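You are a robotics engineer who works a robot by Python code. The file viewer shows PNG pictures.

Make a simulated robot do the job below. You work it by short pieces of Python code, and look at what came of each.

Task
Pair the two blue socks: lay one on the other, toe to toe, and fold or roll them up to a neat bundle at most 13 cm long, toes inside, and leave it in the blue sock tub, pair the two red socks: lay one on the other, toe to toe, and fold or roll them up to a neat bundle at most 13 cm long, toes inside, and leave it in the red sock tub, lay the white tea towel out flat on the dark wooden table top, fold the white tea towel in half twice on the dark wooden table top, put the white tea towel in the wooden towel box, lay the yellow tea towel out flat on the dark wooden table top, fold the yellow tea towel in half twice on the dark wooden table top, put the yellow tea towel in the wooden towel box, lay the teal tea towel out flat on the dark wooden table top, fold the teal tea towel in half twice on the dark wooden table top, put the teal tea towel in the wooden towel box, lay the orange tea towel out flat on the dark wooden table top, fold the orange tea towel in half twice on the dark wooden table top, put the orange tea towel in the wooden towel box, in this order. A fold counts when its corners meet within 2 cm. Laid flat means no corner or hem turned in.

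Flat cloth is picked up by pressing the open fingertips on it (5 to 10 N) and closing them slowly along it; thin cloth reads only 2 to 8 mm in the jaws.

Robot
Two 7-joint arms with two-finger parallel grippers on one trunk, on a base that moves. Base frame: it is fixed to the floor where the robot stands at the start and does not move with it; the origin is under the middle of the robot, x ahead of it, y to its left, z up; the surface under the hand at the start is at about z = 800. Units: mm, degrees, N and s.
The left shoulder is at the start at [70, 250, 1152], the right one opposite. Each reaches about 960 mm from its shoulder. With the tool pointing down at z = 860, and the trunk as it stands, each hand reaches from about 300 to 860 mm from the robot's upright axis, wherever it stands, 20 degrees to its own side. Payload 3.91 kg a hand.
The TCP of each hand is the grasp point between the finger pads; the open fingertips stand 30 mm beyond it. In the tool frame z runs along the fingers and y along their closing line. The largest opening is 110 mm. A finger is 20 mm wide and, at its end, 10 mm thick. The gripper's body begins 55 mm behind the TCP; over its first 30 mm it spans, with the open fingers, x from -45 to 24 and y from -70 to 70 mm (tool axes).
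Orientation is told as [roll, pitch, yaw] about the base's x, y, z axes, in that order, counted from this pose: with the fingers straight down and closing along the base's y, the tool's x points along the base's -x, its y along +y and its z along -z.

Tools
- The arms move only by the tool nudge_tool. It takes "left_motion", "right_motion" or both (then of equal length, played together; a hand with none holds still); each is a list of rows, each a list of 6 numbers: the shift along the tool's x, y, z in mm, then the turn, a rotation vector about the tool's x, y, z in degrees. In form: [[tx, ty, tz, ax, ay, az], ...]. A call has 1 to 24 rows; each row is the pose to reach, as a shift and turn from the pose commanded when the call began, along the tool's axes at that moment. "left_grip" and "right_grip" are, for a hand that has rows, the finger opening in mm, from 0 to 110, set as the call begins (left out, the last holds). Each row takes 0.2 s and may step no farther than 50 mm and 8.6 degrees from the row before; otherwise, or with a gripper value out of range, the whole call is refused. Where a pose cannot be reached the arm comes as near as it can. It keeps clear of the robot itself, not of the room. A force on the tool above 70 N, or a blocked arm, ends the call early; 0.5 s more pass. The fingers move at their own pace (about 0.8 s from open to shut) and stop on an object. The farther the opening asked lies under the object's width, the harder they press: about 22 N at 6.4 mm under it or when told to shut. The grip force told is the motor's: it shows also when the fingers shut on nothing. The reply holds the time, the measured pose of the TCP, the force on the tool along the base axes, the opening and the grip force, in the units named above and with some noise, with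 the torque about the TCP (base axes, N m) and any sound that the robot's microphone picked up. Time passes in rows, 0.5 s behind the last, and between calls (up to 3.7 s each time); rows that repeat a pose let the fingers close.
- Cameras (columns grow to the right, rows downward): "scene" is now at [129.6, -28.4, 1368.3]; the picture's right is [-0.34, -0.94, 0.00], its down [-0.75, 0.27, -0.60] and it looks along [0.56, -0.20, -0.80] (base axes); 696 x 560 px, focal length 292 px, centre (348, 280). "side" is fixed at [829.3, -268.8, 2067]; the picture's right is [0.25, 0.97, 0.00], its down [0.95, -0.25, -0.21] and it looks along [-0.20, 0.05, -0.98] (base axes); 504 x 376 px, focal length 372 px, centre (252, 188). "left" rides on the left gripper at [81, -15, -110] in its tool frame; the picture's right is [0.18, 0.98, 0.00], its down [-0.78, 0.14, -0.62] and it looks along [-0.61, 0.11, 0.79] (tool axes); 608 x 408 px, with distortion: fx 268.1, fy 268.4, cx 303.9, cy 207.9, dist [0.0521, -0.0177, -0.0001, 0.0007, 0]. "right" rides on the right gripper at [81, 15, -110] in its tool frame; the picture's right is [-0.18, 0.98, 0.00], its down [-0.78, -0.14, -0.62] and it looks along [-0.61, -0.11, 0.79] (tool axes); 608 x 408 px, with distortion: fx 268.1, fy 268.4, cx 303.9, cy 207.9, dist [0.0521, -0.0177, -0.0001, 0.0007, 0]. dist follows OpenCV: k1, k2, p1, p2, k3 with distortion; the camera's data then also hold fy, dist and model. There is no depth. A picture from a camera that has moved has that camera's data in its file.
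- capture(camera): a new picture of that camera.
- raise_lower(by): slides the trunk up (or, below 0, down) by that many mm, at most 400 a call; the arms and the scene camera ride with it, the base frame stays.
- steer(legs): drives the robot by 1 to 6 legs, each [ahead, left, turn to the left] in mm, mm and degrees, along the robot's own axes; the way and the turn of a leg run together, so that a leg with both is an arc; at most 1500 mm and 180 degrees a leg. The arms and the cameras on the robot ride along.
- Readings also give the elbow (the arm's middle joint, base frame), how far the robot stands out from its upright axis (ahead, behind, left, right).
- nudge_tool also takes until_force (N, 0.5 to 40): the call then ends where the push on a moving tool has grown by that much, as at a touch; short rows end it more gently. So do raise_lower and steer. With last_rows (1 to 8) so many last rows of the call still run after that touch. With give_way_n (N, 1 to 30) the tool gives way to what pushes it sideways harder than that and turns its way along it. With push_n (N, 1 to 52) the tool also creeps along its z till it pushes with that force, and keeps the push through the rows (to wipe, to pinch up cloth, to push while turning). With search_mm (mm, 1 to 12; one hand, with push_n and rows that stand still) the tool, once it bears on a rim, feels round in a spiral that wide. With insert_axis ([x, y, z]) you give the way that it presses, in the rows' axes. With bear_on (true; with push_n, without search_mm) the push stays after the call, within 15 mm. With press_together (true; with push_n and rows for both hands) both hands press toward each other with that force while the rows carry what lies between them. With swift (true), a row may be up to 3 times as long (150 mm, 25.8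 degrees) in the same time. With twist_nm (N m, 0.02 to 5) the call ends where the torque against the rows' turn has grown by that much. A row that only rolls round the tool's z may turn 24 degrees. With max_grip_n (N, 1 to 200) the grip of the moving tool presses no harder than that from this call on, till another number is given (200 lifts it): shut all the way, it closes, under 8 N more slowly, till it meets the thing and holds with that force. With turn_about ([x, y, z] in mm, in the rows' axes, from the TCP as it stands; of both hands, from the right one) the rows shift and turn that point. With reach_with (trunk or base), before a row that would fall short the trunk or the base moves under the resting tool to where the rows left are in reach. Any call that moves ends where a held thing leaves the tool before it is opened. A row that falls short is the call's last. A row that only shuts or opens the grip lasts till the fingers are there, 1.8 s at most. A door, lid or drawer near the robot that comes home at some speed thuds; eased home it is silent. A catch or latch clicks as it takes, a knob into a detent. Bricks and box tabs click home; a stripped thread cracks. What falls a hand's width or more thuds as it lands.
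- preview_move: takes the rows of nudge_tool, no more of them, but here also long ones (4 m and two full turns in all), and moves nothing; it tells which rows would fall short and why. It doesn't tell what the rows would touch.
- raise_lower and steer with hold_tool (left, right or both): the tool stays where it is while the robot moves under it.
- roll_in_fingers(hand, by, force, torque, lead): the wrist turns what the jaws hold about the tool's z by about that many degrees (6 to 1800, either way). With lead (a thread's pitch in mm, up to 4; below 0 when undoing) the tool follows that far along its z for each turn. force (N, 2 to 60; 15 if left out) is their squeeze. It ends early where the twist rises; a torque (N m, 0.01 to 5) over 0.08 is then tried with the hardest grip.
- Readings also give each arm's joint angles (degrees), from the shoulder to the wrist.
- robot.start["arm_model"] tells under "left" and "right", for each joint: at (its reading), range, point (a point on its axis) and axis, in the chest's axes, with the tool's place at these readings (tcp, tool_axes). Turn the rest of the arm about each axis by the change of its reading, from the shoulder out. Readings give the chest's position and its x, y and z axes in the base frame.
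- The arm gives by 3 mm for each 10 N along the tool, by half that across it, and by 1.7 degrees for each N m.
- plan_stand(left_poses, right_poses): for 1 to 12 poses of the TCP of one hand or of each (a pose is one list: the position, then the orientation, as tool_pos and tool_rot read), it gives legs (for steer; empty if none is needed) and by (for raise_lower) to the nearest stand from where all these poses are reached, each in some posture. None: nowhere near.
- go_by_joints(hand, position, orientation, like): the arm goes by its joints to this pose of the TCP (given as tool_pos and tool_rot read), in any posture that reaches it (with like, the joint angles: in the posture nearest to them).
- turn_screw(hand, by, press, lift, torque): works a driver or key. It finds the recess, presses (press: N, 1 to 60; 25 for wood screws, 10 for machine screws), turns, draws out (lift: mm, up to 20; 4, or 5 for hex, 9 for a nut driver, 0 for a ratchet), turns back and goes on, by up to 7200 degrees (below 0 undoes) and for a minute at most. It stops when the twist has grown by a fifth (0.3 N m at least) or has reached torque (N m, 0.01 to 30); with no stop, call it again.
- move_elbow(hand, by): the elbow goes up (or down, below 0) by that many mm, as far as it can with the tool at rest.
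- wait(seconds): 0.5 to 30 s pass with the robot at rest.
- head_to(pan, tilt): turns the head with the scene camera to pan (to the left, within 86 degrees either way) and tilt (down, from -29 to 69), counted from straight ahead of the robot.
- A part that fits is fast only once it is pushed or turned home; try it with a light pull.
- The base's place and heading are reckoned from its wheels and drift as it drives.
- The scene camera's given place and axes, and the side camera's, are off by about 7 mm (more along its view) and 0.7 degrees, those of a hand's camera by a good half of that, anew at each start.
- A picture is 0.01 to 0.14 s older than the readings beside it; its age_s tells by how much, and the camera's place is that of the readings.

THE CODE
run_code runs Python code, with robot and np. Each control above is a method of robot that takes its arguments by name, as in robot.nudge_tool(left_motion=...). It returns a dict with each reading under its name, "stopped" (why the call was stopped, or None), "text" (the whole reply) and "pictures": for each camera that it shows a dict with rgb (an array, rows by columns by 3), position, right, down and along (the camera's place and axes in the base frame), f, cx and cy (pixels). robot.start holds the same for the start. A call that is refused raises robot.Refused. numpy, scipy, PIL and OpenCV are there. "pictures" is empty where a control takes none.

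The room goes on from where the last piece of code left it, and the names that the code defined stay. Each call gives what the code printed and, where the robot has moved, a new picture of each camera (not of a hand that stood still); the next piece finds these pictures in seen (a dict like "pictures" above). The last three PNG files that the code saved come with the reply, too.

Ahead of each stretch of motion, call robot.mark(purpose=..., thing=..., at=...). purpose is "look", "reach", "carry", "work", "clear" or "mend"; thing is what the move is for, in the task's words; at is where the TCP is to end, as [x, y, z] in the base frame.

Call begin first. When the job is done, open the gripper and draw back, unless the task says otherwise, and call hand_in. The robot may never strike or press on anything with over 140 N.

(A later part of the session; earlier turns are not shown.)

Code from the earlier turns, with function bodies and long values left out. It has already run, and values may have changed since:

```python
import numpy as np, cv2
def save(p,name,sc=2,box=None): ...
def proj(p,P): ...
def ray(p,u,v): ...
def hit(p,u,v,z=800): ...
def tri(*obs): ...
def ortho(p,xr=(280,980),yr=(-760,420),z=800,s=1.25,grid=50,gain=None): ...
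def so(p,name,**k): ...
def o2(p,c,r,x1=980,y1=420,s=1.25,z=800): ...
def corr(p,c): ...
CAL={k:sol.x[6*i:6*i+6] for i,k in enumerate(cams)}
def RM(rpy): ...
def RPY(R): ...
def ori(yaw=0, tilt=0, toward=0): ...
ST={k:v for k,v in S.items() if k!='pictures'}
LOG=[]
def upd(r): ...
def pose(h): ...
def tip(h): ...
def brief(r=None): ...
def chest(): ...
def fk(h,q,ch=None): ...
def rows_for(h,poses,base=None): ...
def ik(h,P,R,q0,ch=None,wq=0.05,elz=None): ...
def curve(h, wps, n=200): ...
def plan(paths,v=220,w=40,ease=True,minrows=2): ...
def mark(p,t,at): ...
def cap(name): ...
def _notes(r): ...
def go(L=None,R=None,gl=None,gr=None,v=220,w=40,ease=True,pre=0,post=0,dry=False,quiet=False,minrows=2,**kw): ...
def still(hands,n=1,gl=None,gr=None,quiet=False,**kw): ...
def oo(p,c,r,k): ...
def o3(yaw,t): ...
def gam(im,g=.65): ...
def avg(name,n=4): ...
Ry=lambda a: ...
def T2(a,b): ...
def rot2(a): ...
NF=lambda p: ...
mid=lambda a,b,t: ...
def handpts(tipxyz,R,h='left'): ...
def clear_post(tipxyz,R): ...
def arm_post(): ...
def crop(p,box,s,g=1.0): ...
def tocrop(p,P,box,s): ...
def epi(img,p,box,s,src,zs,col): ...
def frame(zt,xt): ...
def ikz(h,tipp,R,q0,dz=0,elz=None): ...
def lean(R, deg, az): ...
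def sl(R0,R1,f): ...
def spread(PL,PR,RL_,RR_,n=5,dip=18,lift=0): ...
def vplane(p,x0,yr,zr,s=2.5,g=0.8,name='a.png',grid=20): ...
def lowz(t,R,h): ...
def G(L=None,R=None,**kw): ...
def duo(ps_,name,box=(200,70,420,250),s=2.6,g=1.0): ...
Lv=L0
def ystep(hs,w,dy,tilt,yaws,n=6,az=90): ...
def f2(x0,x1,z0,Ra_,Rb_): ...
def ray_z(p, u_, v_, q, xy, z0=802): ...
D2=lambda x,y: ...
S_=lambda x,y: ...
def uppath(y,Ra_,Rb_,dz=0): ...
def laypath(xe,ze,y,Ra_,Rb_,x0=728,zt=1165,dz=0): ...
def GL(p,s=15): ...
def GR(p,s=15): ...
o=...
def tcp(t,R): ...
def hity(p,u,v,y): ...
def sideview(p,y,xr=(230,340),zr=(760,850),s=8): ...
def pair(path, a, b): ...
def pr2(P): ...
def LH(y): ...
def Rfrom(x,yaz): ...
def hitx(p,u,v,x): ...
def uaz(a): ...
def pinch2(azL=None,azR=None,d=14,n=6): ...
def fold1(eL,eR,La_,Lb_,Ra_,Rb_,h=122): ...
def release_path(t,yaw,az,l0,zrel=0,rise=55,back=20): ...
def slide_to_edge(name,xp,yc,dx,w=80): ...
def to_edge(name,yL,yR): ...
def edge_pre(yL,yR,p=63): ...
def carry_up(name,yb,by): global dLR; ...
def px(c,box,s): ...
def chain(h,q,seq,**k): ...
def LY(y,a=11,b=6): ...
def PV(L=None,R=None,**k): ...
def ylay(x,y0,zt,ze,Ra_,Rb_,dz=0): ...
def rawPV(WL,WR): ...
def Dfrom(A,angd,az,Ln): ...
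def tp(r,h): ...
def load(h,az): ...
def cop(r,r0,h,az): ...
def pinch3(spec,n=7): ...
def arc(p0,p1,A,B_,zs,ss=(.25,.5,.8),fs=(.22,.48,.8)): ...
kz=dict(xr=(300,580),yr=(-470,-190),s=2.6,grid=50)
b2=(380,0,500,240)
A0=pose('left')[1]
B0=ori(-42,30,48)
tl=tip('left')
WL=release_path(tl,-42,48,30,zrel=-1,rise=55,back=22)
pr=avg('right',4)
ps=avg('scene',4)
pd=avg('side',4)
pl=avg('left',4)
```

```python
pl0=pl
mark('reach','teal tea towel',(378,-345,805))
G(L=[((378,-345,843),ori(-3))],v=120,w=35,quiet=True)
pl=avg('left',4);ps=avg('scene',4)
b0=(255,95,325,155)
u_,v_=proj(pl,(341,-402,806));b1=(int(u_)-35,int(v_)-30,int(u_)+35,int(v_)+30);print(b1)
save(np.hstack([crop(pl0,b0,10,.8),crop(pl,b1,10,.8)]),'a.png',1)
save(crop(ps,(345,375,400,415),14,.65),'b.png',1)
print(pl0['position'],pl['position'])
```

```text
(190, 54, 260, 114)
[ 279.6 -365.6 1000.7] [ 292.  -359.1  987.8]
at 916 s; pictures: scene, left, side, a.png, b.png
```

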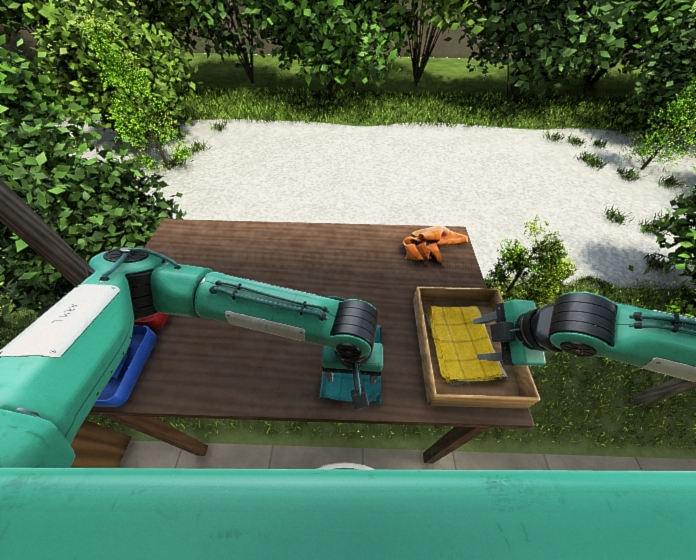

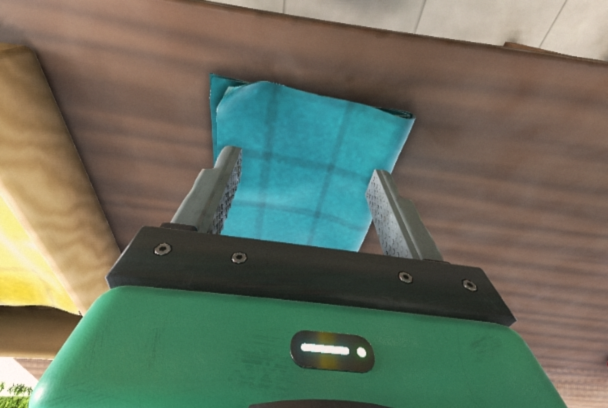

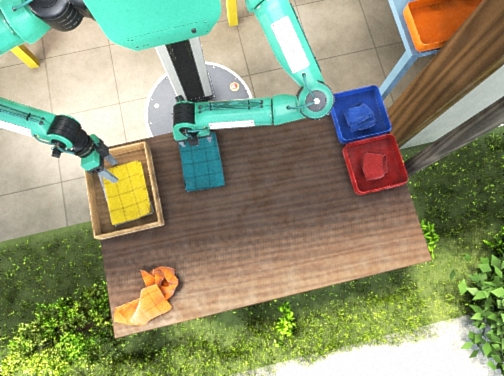

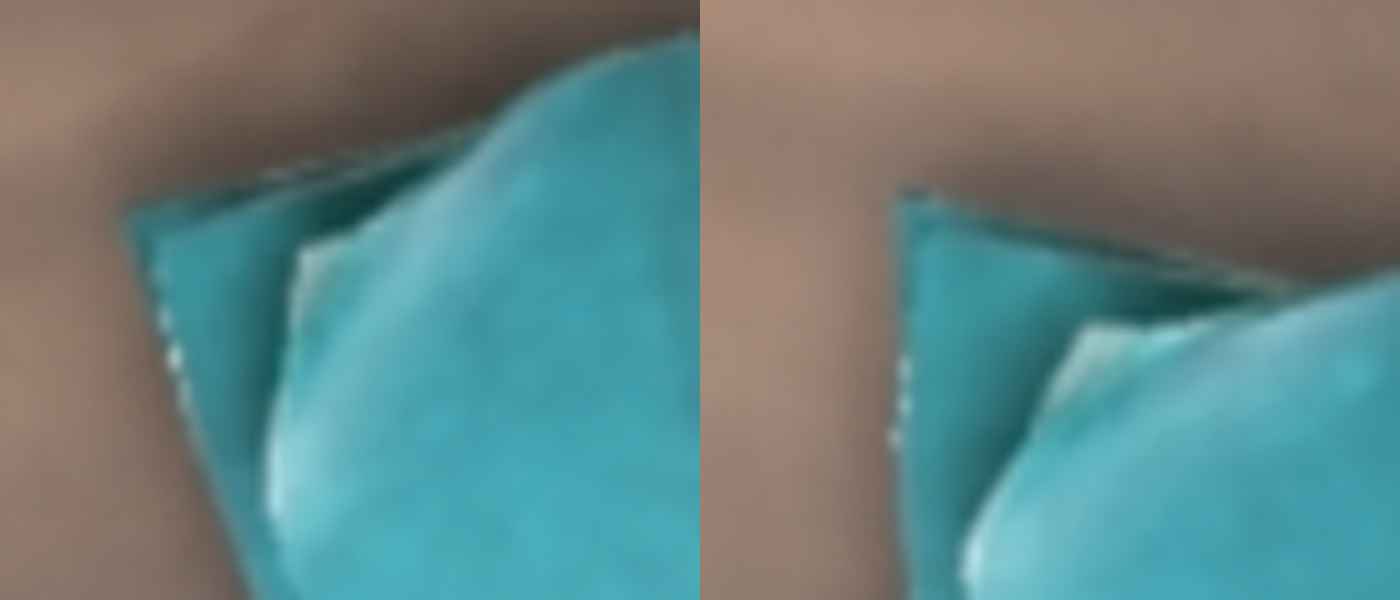

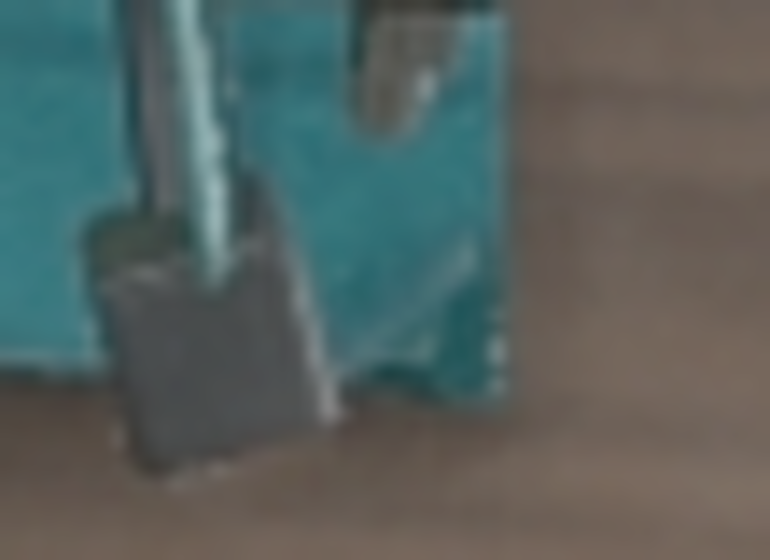

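```python
mark('reach','teal tea towel',(372,-482,880))
G(R=[((405,-545,912),GR(22)),((372,-482,884),GR(22))],v=160)
pr=avg('right',4);pl=avg('left',4)
u_,v_=proj(pr,(341,-402,812));b2=(int(u_)-35,int(v_)-30,int(u_)+35,int(v_)+30);print(b2,pr['position'])
save(np.hstack([crop(pr,b2,10,.8),crop(pl,b1,10,.8)]),'a.png',1)
```

```text
Traceback (most recent call last):
  File "code353", line 2, in <module>
    G(R=[((405,-545,912),GR(22)),((372,-482,884),GR(22))],v=160)
    ~^^^^^^^^^^^^^^^^^^^^^^^^^^^^^^^^^^^^^^^^^^^^^^^^^^^^^^^^^^^
  File "code121", line 6, in G
    if 'every row' not in r['text']: raise RuntimeError(r['text'][:700])
                                     ^^^^^^^^^^^^^^^^^^^^^^^^^^^^^^^^^^^
RuntimeError: right hand would fall short: row 5 (row 5: joint 4 at its end (1 is at the shoulder); short by 21.0 mm and 0.0 degrees; the last pose is in reach with the trunk moved by 50.0 mm; with reach_with the robot looks for a place from which the rows are in reach)
at 916 s; pictures: scene, side
```

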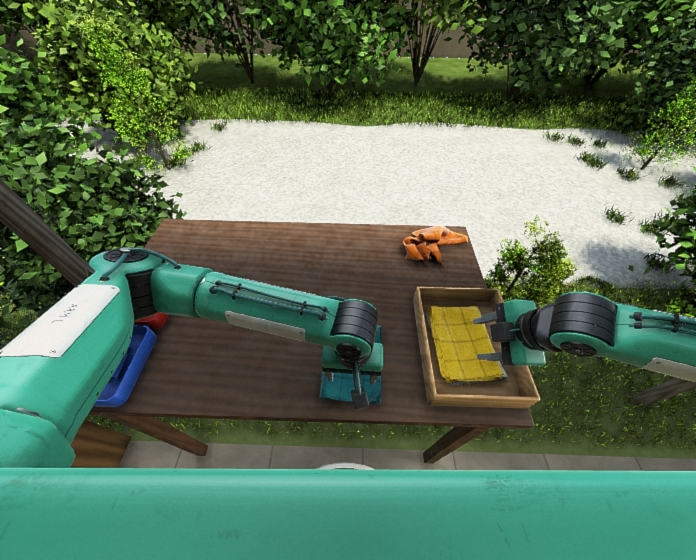

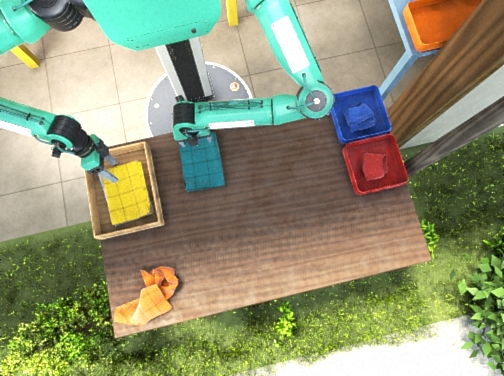

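```python
WR=[((410,-545,910),GR(16)),((385,-482,880),GR(11))]
print(PV(R=WR))
G(R=WR,v=160)
pr=avg('right',4);pl=avg('left',4)
u_,v_=proj(pr,(341,-402,812));b2=(int(u_)-35,int(v_)-30,int(u_)+35,int(v_)+30);print(b2,pr['position'])
save(np.hstack([crop(pr,b2,10,.8),crop(pl,b1,10,.8)]),'a.png',1)
```

```text
every row is in reach
t 917.6 stopped None
  left tcp [ 377.8 -344.9  873. ] tip [ 377.8 -344.8  843. ] rot [ 0.2  0.1 -3.3] F [0.1 0.3 0.3] w 80.1 g 0.0 
      q [ 67.8  17.6 -99.3 116.7  63.7 -86.   98. ] el [ 429.1   19.8 1100. ]
  right tcp [ 378.5 -489.8  908.4] tip [ 384.2 -482.   880. ] rot [-11.7 -14.7  93.2] F [ 0.1  0.3 -0.1] w 62.4 g 0.1 
      q [  69.2   55.2 -101.6  138.7   48.8  -65.5   -0.6] el [ 308.1 -901.2 1159. ]
(335, 143, 405, 203) [ 346.  -591.4  988. ]
at 918 s; pictures: scene, right, side, a.png
```

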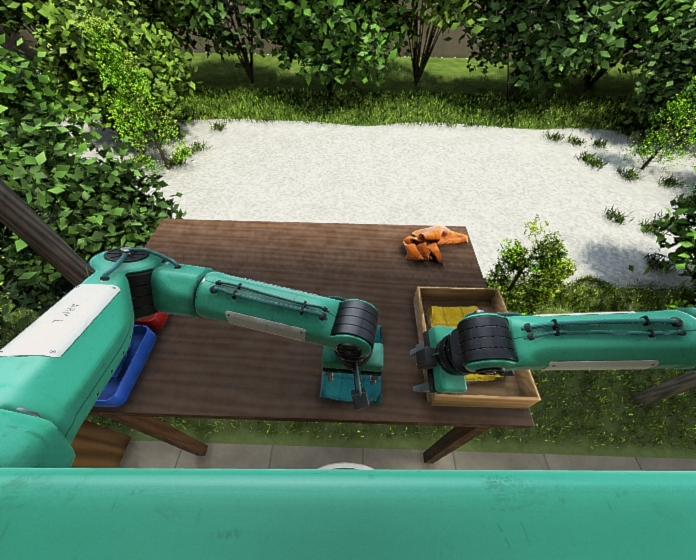

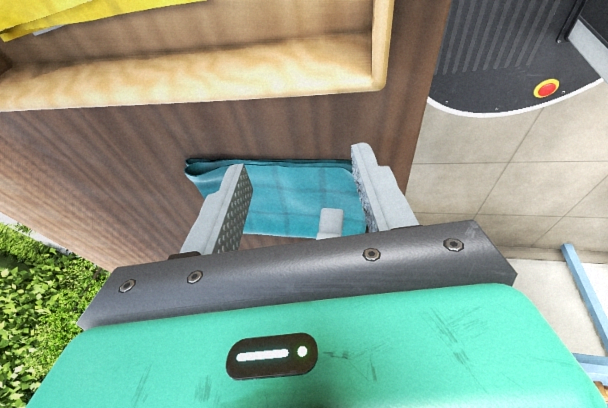

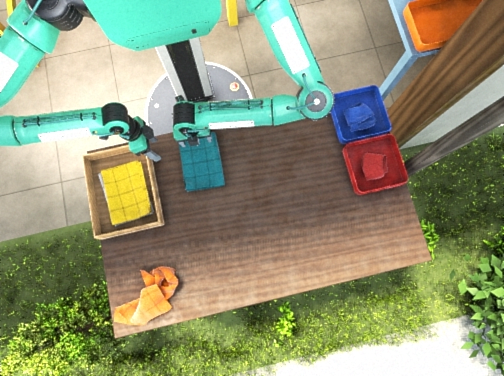

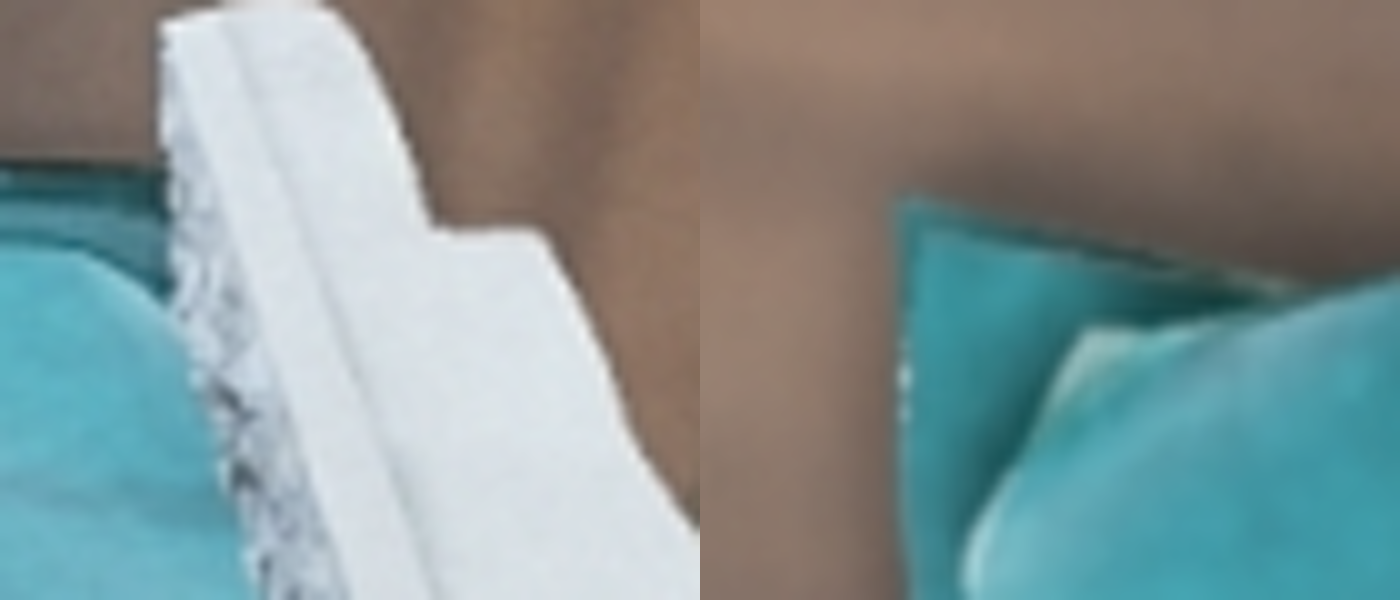

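```python
mark('look','teal tea towel',tip('right'))
still(['right'],1,gr=14,quiet=True)
pr=avg('right',5);pl=avg('left',5)
b2=(335,143,395,203);b1=(195,58,255,118)
save(np.hstack([crop(pr,b2,12,.8),crop(pl,b1,12,.8)]),'a.png',1)
```

```text
at 918 s; pictures: scene, right, side, a.png
```

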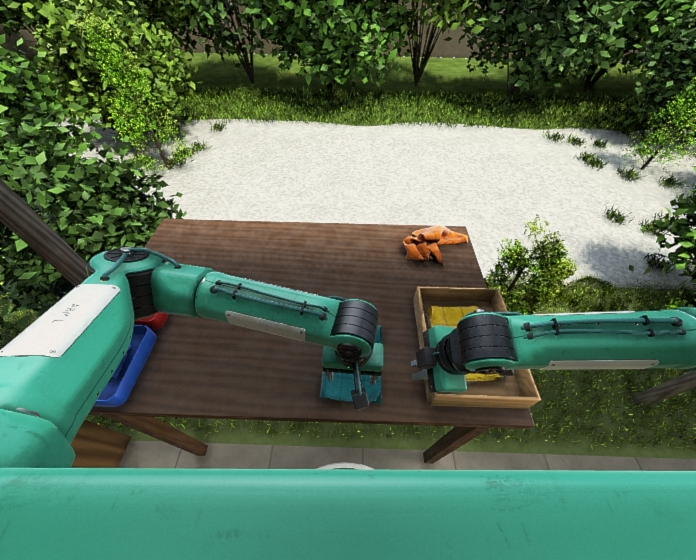

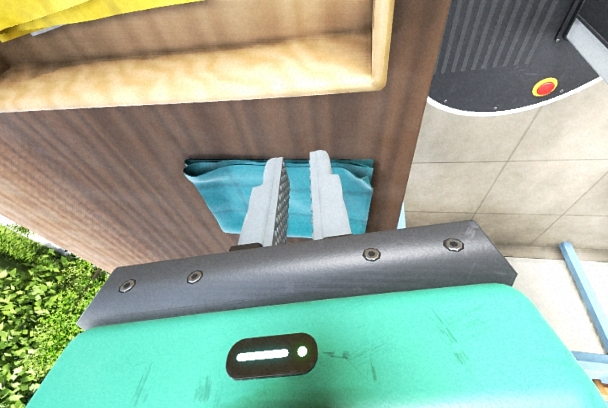

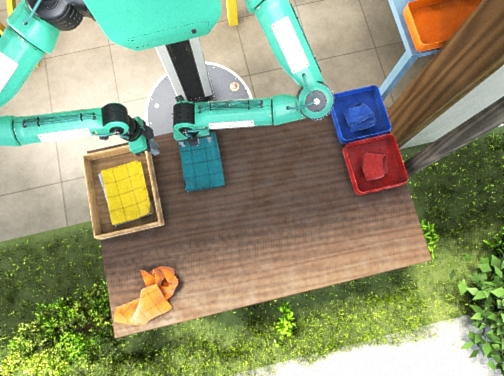

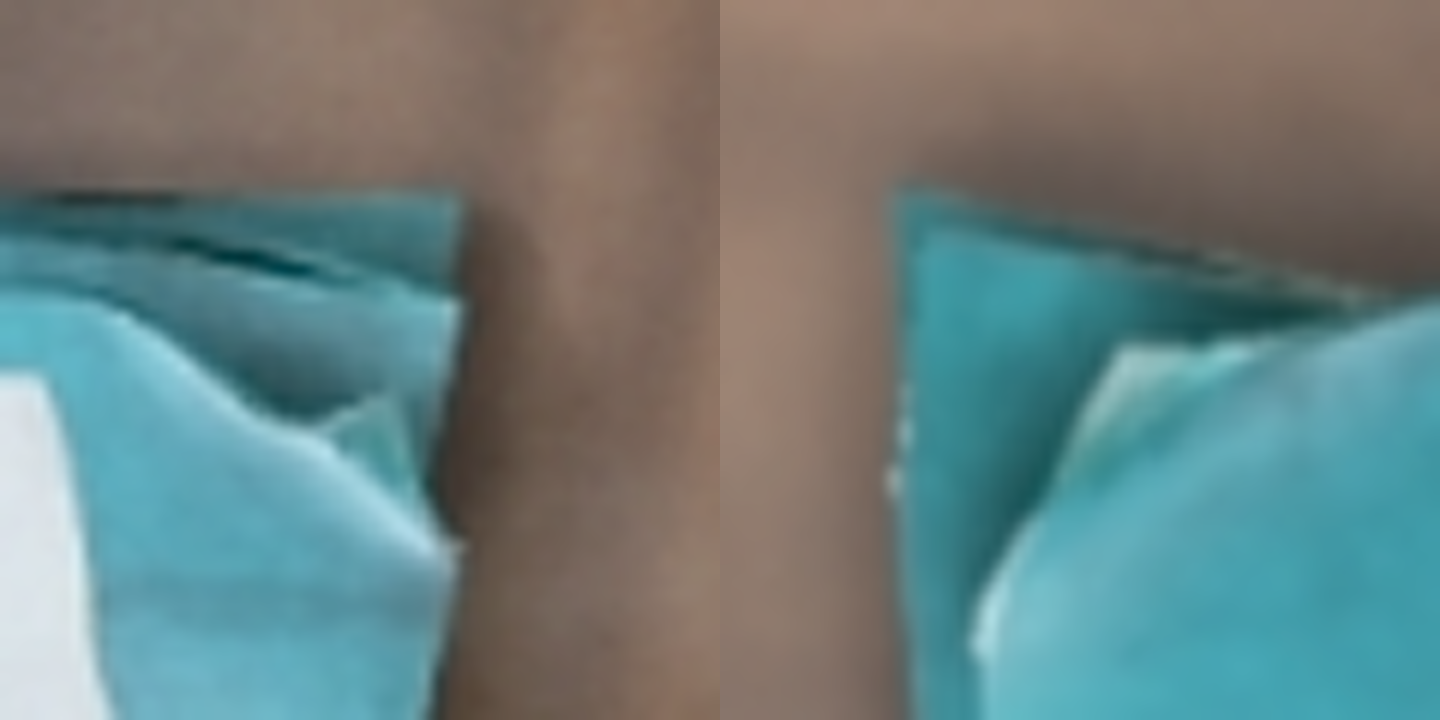

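```python
P={}
for n,cr,cl in[('C',(462,193),(175,188)),('A',(462,300),(200,225)),('D',(390,395),(400,345))]:
    P[n],e=tri((pr,*px(cr,b2,12)),(pl,*px(cl,b1,12)));print(n,P[n],e)
print([(a,b,round(float(np.linalg.norm(P[a]-P[b])),1)) for a in P for b in P if a<b])
```

```text
C [ 337.9 -411.7  802.9] [1.6928484554229188, 1.6928484554229084]
A [ 337.7 -408.4  810.8] [1.8105732106783523, 1.8105732106782715]
D [ 342.3 -398.7  811.3] [2.212645571446912, 2.212645571447003]
[('C', 'D', 16.1), ('A', 'C', 8.6), ('A', 'D', 10.7)]
at 918 s; pictures: none, as the robot has not moved
```

```python
mark('reach','teal tea towel',(381,-343,804))
G(L=[((381,-343,807),ori(-4.7))],v=100,quiet=True)
still(['left'],3,push_n=6,quiet=True); print(tip('left'),ST['left_wrist_force'])
mark('carry','teal tea towel',(313,-343,804))
t=tip('left')
go(L=[((313,-343,t[2]),ori(-1.3))],v=60,push_n=6)
pr=avg('right',3);pl=avg('left',3)
save(ortho(pl,xr=(250,450),yr=(-450,-250),z=801,s=4,grid=20,gain=.8),'a.png',1)
```

```text
[ 380.7 -343.1  803. ] [0.4, 0.1, 4.8]
t 922.0 stopped None
  left tcp [ 315.  -342.8  832.5] tip [ 315.3 -342.8  802.5] rot [ 0.  -0.5 -1.8] F [3.2 0.  6.9] w 80.1 g 0.0 
      q [  61.2   16.6 -104.2  120.7   54.1  -86.5  106.5] el [ 409.9   14.1 1059. ]
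  right tcp [ 379.  -489.7  908.3] tip [ 384.5 -481.8  879.9] rot [-11.4 -14.9  93.1] F [ 0.2  0.5 -0.3] w 14.6 g 0.0 
      q [  69.1   55.2 -101.6  138.4   49.2  -65.2   -0.9] el [ 307.9 -901.1 1159.9]
at 922 s; pictures: scene, left, side, a.png
```

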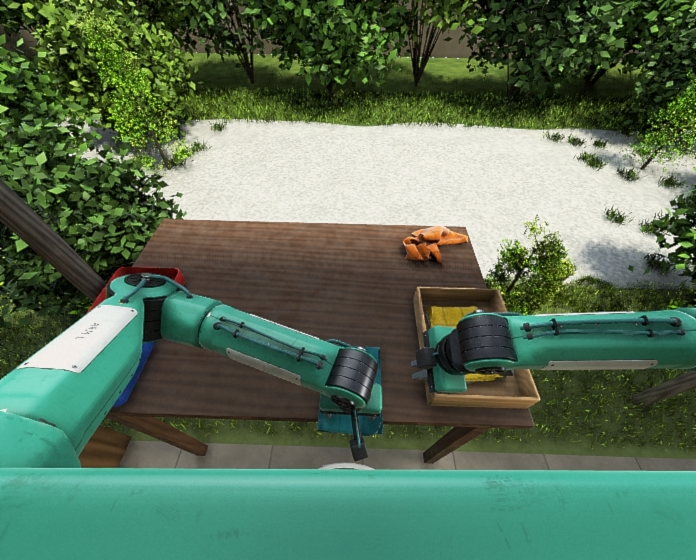

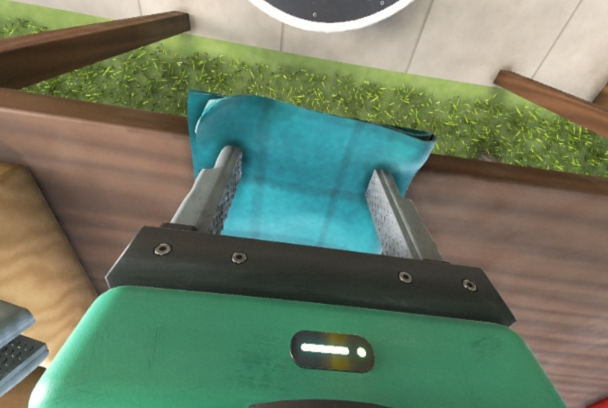

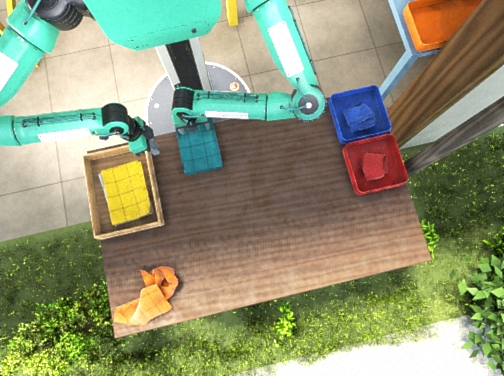

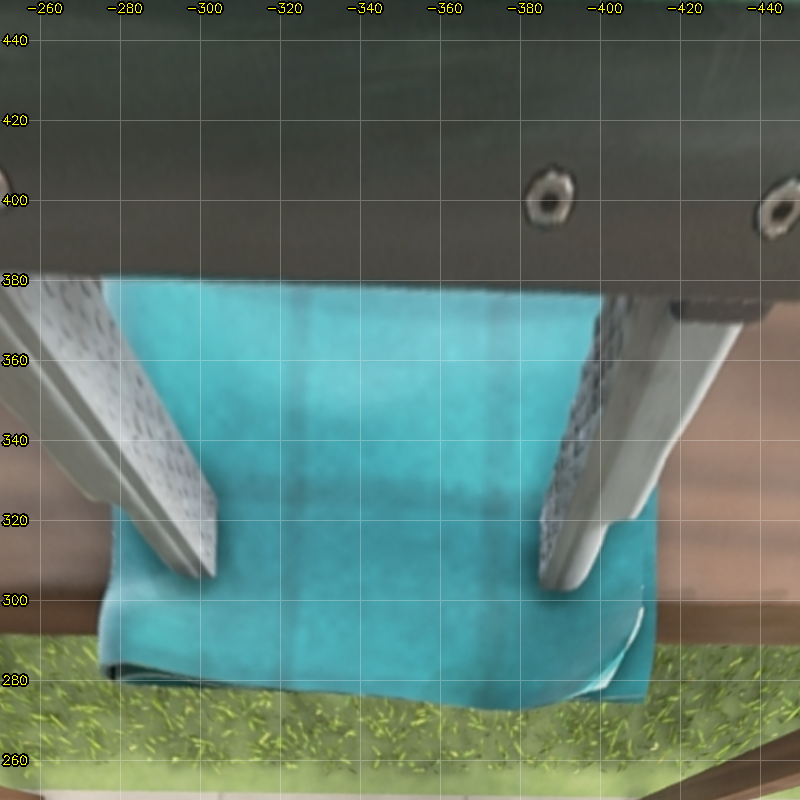

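```python
mark('reach','teal tea towel',(267,-299,799))
tl,tr=tip('left'),tip('right')
go(L=[(tl+[0,0,44],None)],R=[(tr+[0,6,16],None)],gr=66,v=150,quiet=True)
upd(robot.steer(legs=[[-100,-76,0]]));print(ST['robot x, y, heading'],ST['stopped']);brief()
def edge_pre2(yL,yR,dx=0,p=63,dry=False):
    a,b=tip('left'),tip('right')
    WL=[((a[0]+18,(a[1]+2*yL)/3,852),sl(Lv,GL(p),.45)),((250+dx,yL+2,828),sl(Lv,GL(p),.82)),((258+dx,yL+1,802),GL(p)),((270+dx,yL,799),GL(78))]
    WR=[((b[0]-14,(b[1]*2+yR)/3,872),GR(34)),((258+dx,yR-34,832),GR(p-10)),((254+dx,yR-4,809),GR(p+4)),((267+dx,yR,806),GR(78))]
    if dry: return PV(L=WL,R=WR,v=150,w=48)
    G(L=WL,R=WR,gl=66,gr=66,v=150,w=48)
print(edge_pre2(-299,-392,-5,dry=True))
```

```text
[-95.4, -413.4, 0.9] None
t 924.9 stopped None
  left tcp [ 214.5 -417.8  874.5] tip [ 214.6 -417.8  844.5] rot [ 0.  -0.2 -1.7] F [0.3 0.3 0.5] w 80.1 g 0.1 
      q [  63.6   16.5 -100.6  124.6   58.7  -90.3  107.9] el [ 319.1  -63.1 1075. ]
  right tcp [ 281.  -559.5  924.1] tip [ 286.5 -551.7  895.7] rot [-11.4 -14.8  93.2] F [ 0.5  0.1 -0.4] w 65.8 g 0.1 
      q [  70.6   54.4 -100.3  139.5   51.3  -67.     0. ] el [ 215.8 -973.1 1164.9]
every row is in reach
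at 925 s; pictures: scene, right, left, side
```

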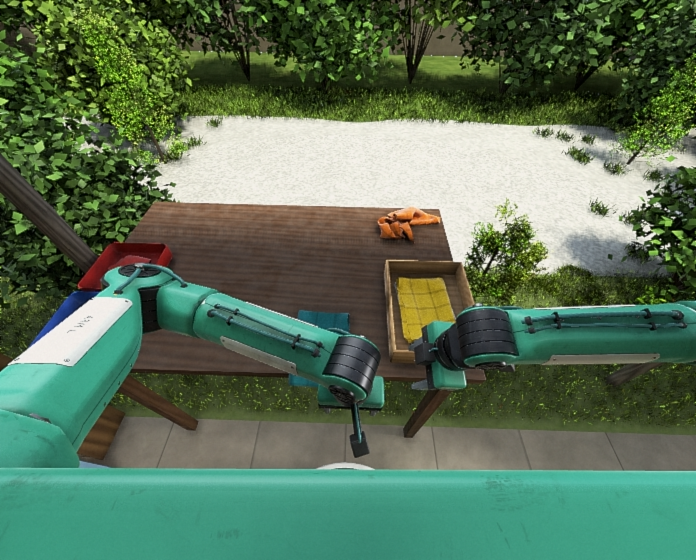

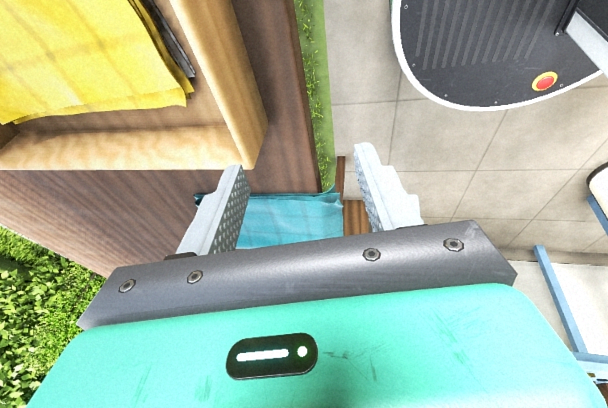

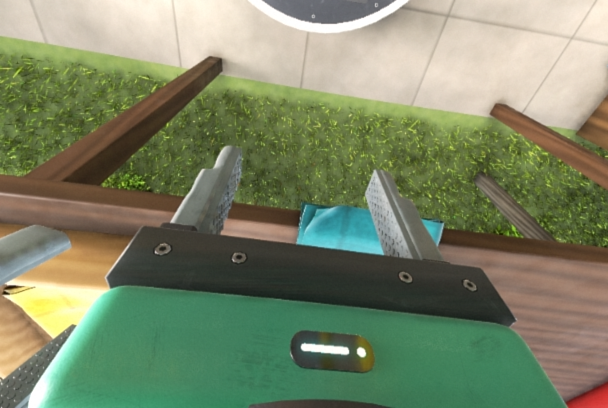

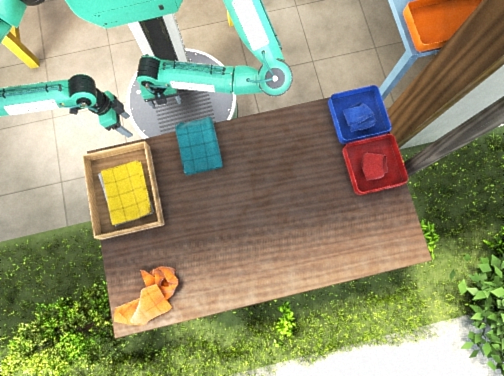

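```python
edge_pre2(-299,-392,-6)
pr=avg('right',4);pl=avg('left',4)
save(np.vstack([sideview(pl,-277,xr=(230,340),zr=(765,835),s=7),sideview(pr,-412,xr=(230,340),zr=(770,840),s=7)]),'a.png',1)
```

```text
t 929.5 stopped None
  left tcp [ 235.7 -292.3  804.5] tip [ 264.  -300.1  798.4] rot [  78.3   -3.5 -104.7] F [0.8 1.  0.4] w 66.0 g 0.0 
      q [  54.5   26.2 -144.1  119.6  -50.2 -106.2   35.7] el [ 258.     6.9 1026. ]
  right tcp [ 232.8 -400.3  811.7] tip [ 261.2 -392.6  805.7] rot [-78.5  -3.  104.6] F [ 0.4 -0.4  0.7] w 65.8 g 0.1 
      q [  34.3   20.7 -116.4  113.1  -55.   -96.    14.2] el [ 188.1 -784.1  930.9]
at 930 s; pictures: scene, right, left, side, a.png
```

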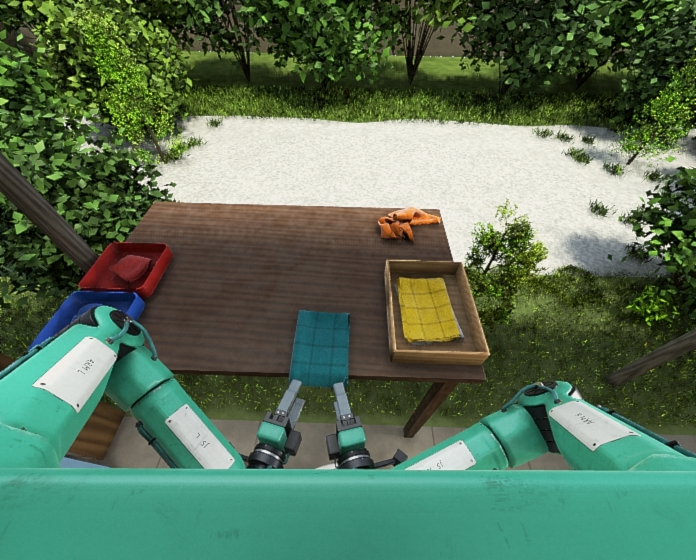

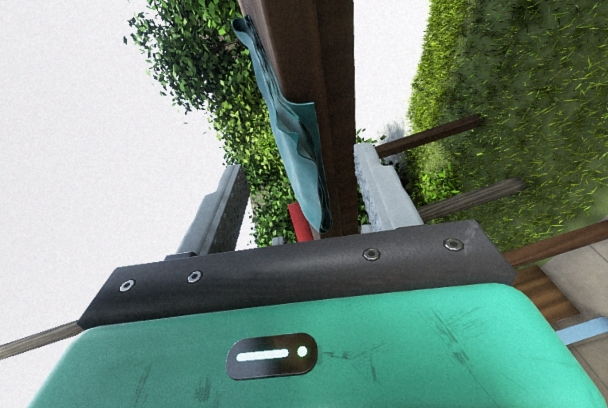

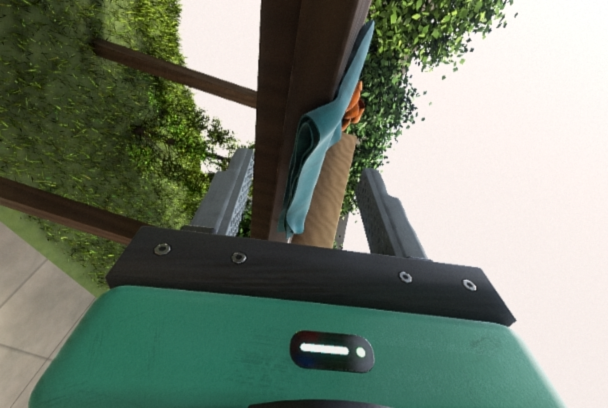

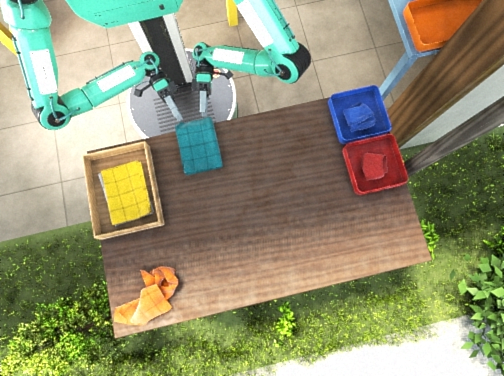

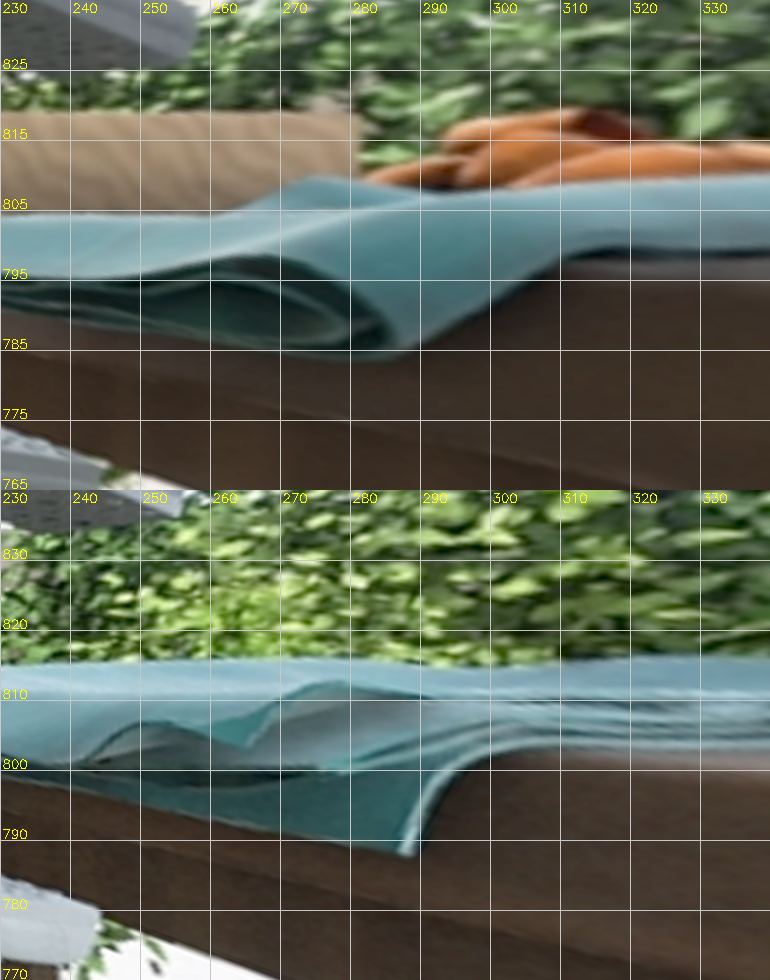

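```python
mark('reach','teal tea towel',(298,-300,800))
WL=[((298.5,-300,799.5),GL(90))];WR=[((293.5,-391,806),GR(91))]
print(PV(L=WL,R=WR,v=70,w=25))
G(L=WL,R=WR,gl=48,gr=48,v=70,w=25)
pr=avg('right',4);pl=avg('left',4)
save(np.vstack([sideview(pl,-290,xr=(250,340),zr=(765,835),s=7),sideview(pr,-401,xr=(250,340),zr=(770,840),s=7)]),'a.png',1)
```

```text
every row is in reach
t 930.8 stopped None
  left tcp [ 269.2 -292.6  799.8] tip [ 298.2 -300.4  799.8] rot [  90.     0.3 -105. ] F [0.8 1.3 0.4] w 48.1 g 0.0 
      q [  50.4   28.4 -138.   110.7  -61.3 -104.    32.5] el [ 237.    20.1 1011.2]
  right tcp [ 263.9 -397.8  806. ] tip [ 292.8 -389.9  806.5] rot [-90.9   0.2 105.2] F [ 0.6 -0.5  0.9] w 47.6 g 0.1 
      q [  36.1   19.  -118.1  104.1  -64.4  -96.5   17.7] el [ 199.2 -773.   935. ]
at 931 s; pictures: scene, right, left, side, a.png
```

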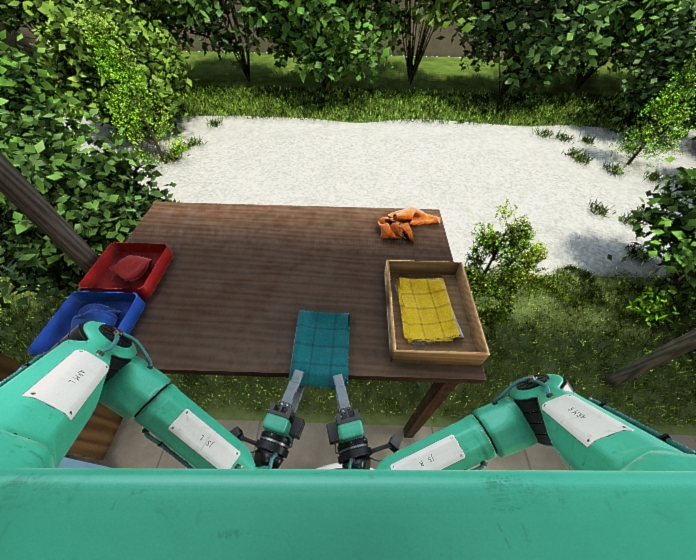

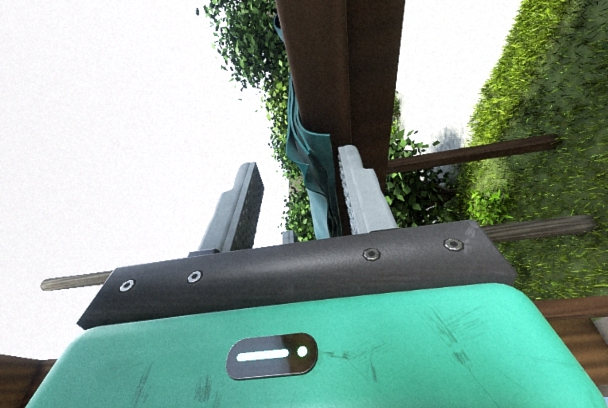

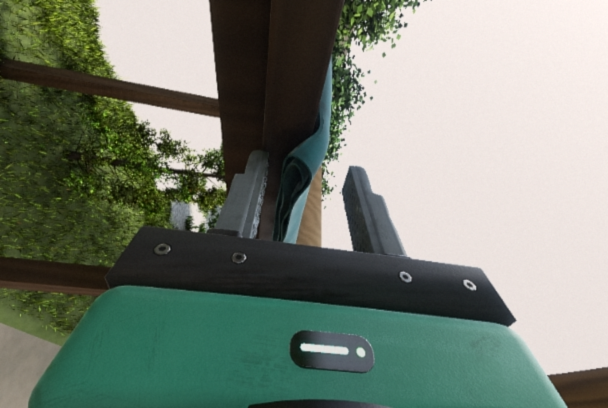

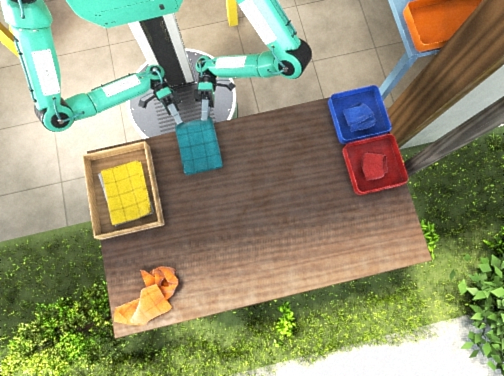

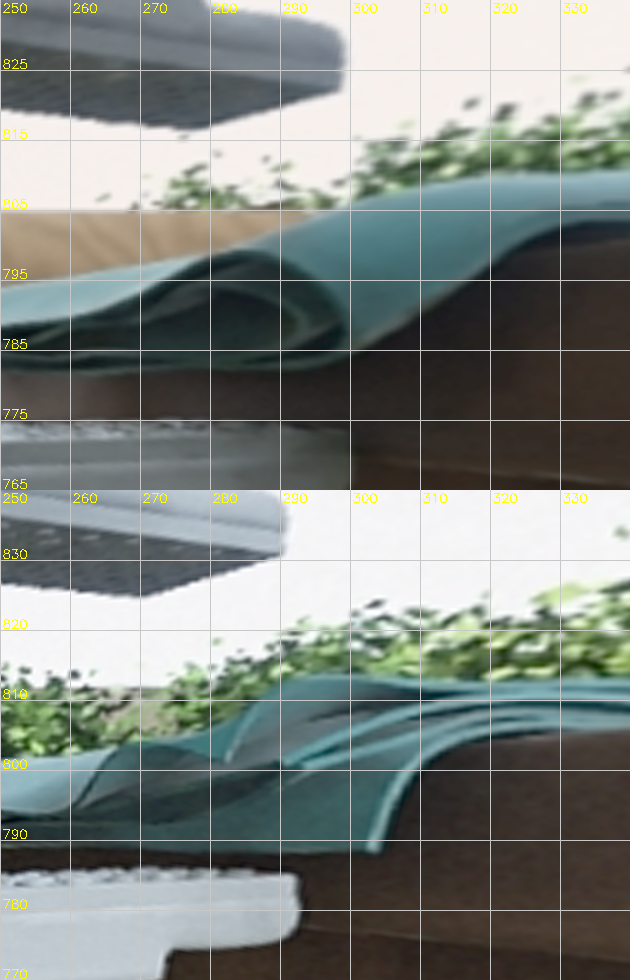

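```python
rp=[r for r in LOG if r.get('pictures') and 'right' in r['pictures'] and abs(r['time']-929.5)<.2][-1]
pr0=corr(rp['pictures']['right'],CAL['right']);pl0=corr(rp['pictures']['left'],CAL['left'])
def o(p,P): return (p,*proj(p,np.array(P,float)))
print('C',tri(o(pr0,(288,-412,788)),o(pr,(303.5,-401,788.3))))
print('bend',tri(o(pr0,(294,-412,799)),o(pr,(309,-401,800))))
print('spine',tri(o(pl0,(287,-277,785)),o(pl,(299.5,-290,785))))
print(pr['position'],pr0['position'])
ps=avg('scene',4)
save(np.hstack([crop(pr,(270,100,400,240),6,.55),crop(ps,(280,355,360,425),12,.6)[:840]]),'a.png',1)
```

```text
Traceback (most recent call last):
  File "code361", line 1, in <module>
    rp=[r for r in LOG if r.get('pictures') and 'right' in r['pictures'] and abs(r['time']-929.5)<.2][-1]
       ~~~~~~~~~~~~~~~~~~~~~~~~~~~~~~~~~~~~~~~~~~~~~~~~~~~~~~~~~~~~~~~~~~~~~~~~~~~~~~~~~~~~~~~~~~~~~~^^^^
IndexError: list index out of range
at 931 s; pictures: none, as the robot has not moved
```

```python
rp=[r for r in LOG if abs(r.get('time',0)-929.5)<.2][-1]
def campos(h,r,pnow):
    Rn=pose(h)[1];off=Rn.T@(pnow['position']-pose(h)[0]);return np.array(r[h+'_tool_pos'])+RM(r[h+'_tool_rot'])@off
def tri2(c0,P0,c1,P1):
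    A=np.zeros((3,3));b=np.zeros(3)
    for c,P in((c0,P0),(c1,P1)):
        d=np.array(P,float)-c;d/=np.linalg.norm(d);M=np.eye(3)-np.outer(d,d);A+=M;b+=M@c
    return np.linalg.solve(A,b)
c0=campos('right',rp,pr);c1=pr['position'];print(c0,c1)
print('C',tri2(c0,(288,-412,788),c1,(303.5,-401,788.3)))
l0=campos('left',rp,pl);print('spine',tri2(l0,(287,-277,785),pl['position'],(299.5,-290,785)))
for y in(-405,-408,-412,-415): 
    d=np.array([303.5,-401,788.3])-c1;print(y,c1+d*(y-c1[1])/d[1])
ps=avg('scene',4)
save(np.hstack([crop(pr,(270,100,400,240),6,.55),crop(ps,(280,355,360,425),12,.6)[:840]]),'a.png',1)
```

```text
[ 147.4 -501.5  814.8] [ 180.4 -499.4  789.9]
C [ 289.4 -411.7  788.1]
spine [ 283.7 -275.3  785. ]
-405 [ 298.5 -405.   788.4]
-408 [ 294.7 -408.   788.4]
-412 [ 289.7 -412.   788.5]
-415 [ 286.  -415.   788.5]
at 931 s; pictures: a.png
```

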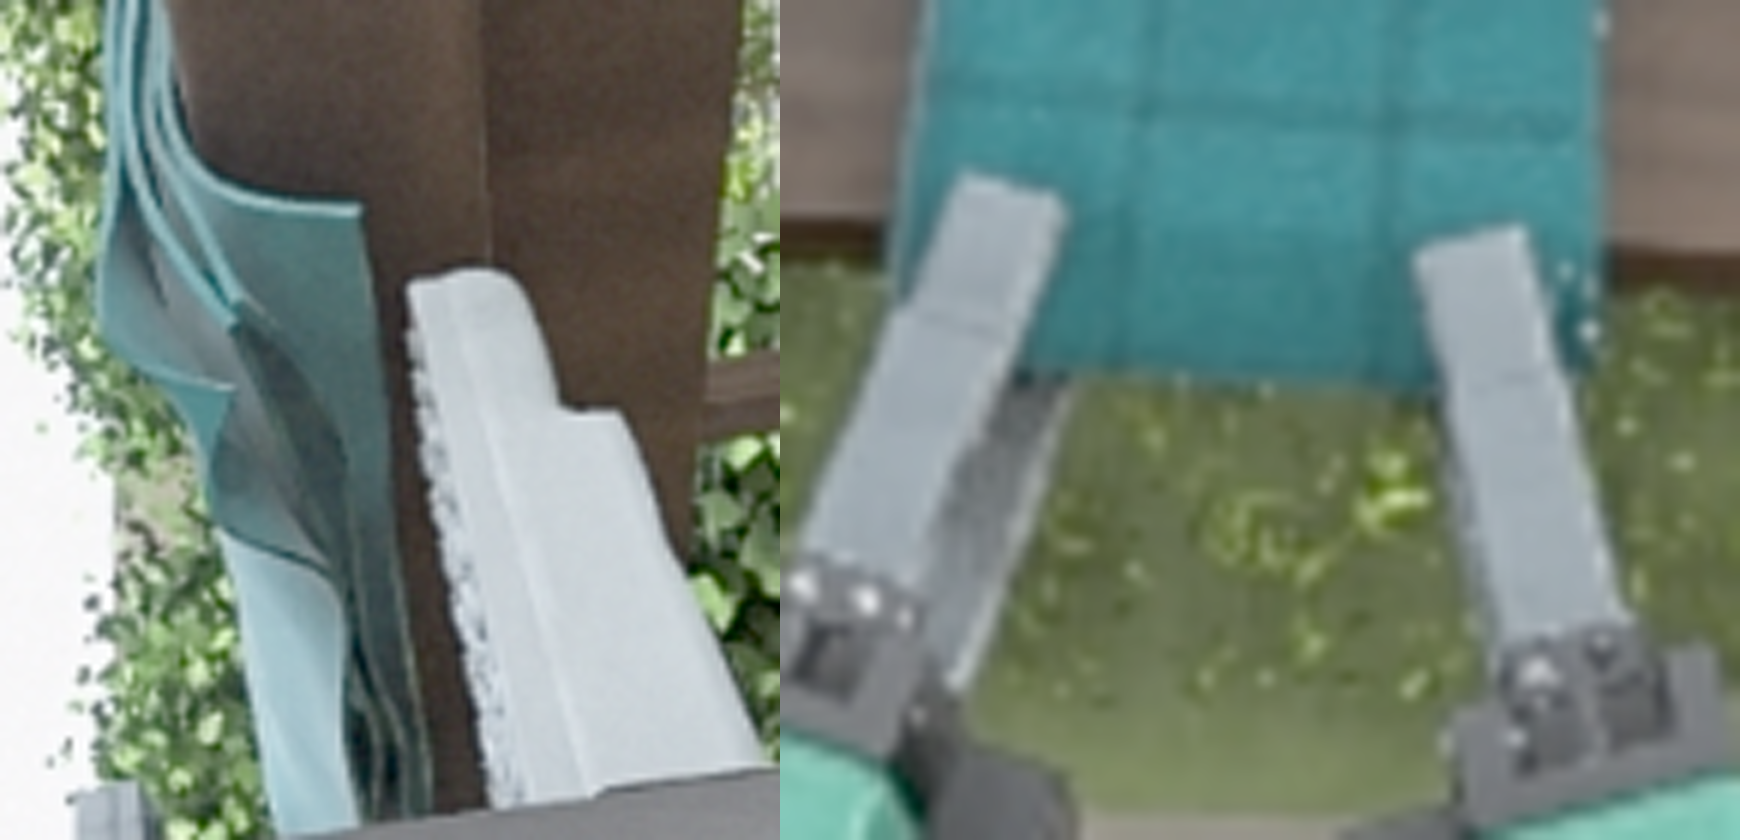

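```python
tr=tip('right')
mark('reach','teal tea towel',(293,-390,820))
go(R=[((294,-390,809),None),((285.5,-391,816),None),((284,-391.5,821),None),((293.5,-390,821.5),None)],gr=39,v=35,quiet=True)
pr=avg('right',4)
save(np.hstack([crop(pr,(240,100,400,240),6,.55)]),'a.png',1);brief()
```

```text
t 932.4 stopped None
  left tcp [ 269.5 -292.5  799.9] tip [ 298.5 -300.3  799.9] rot [  90.     0.2 -105. ] F [0.9 1.2 0.3] w 48.1 g 0.1 
      q [  50.5   28.4 -138.   110.8  -61.2 -104.    32.5] el [ 237.    20.1 1011.2]
  right tcp [ 265.  -398.6  820.5] tip [ 293.9 -390.7  820.9] rot [-90.8   0.2 105.2] F [ 0.3 -0.7  0.8] w 38.7 g 0.1 
      q [  34.2   20.8 -114.5  106.7  -66.1  -94.1   14.7] el [ 188.2 -785.   932.1]
at 932 s; pictures: scene, right, side, a.png
```

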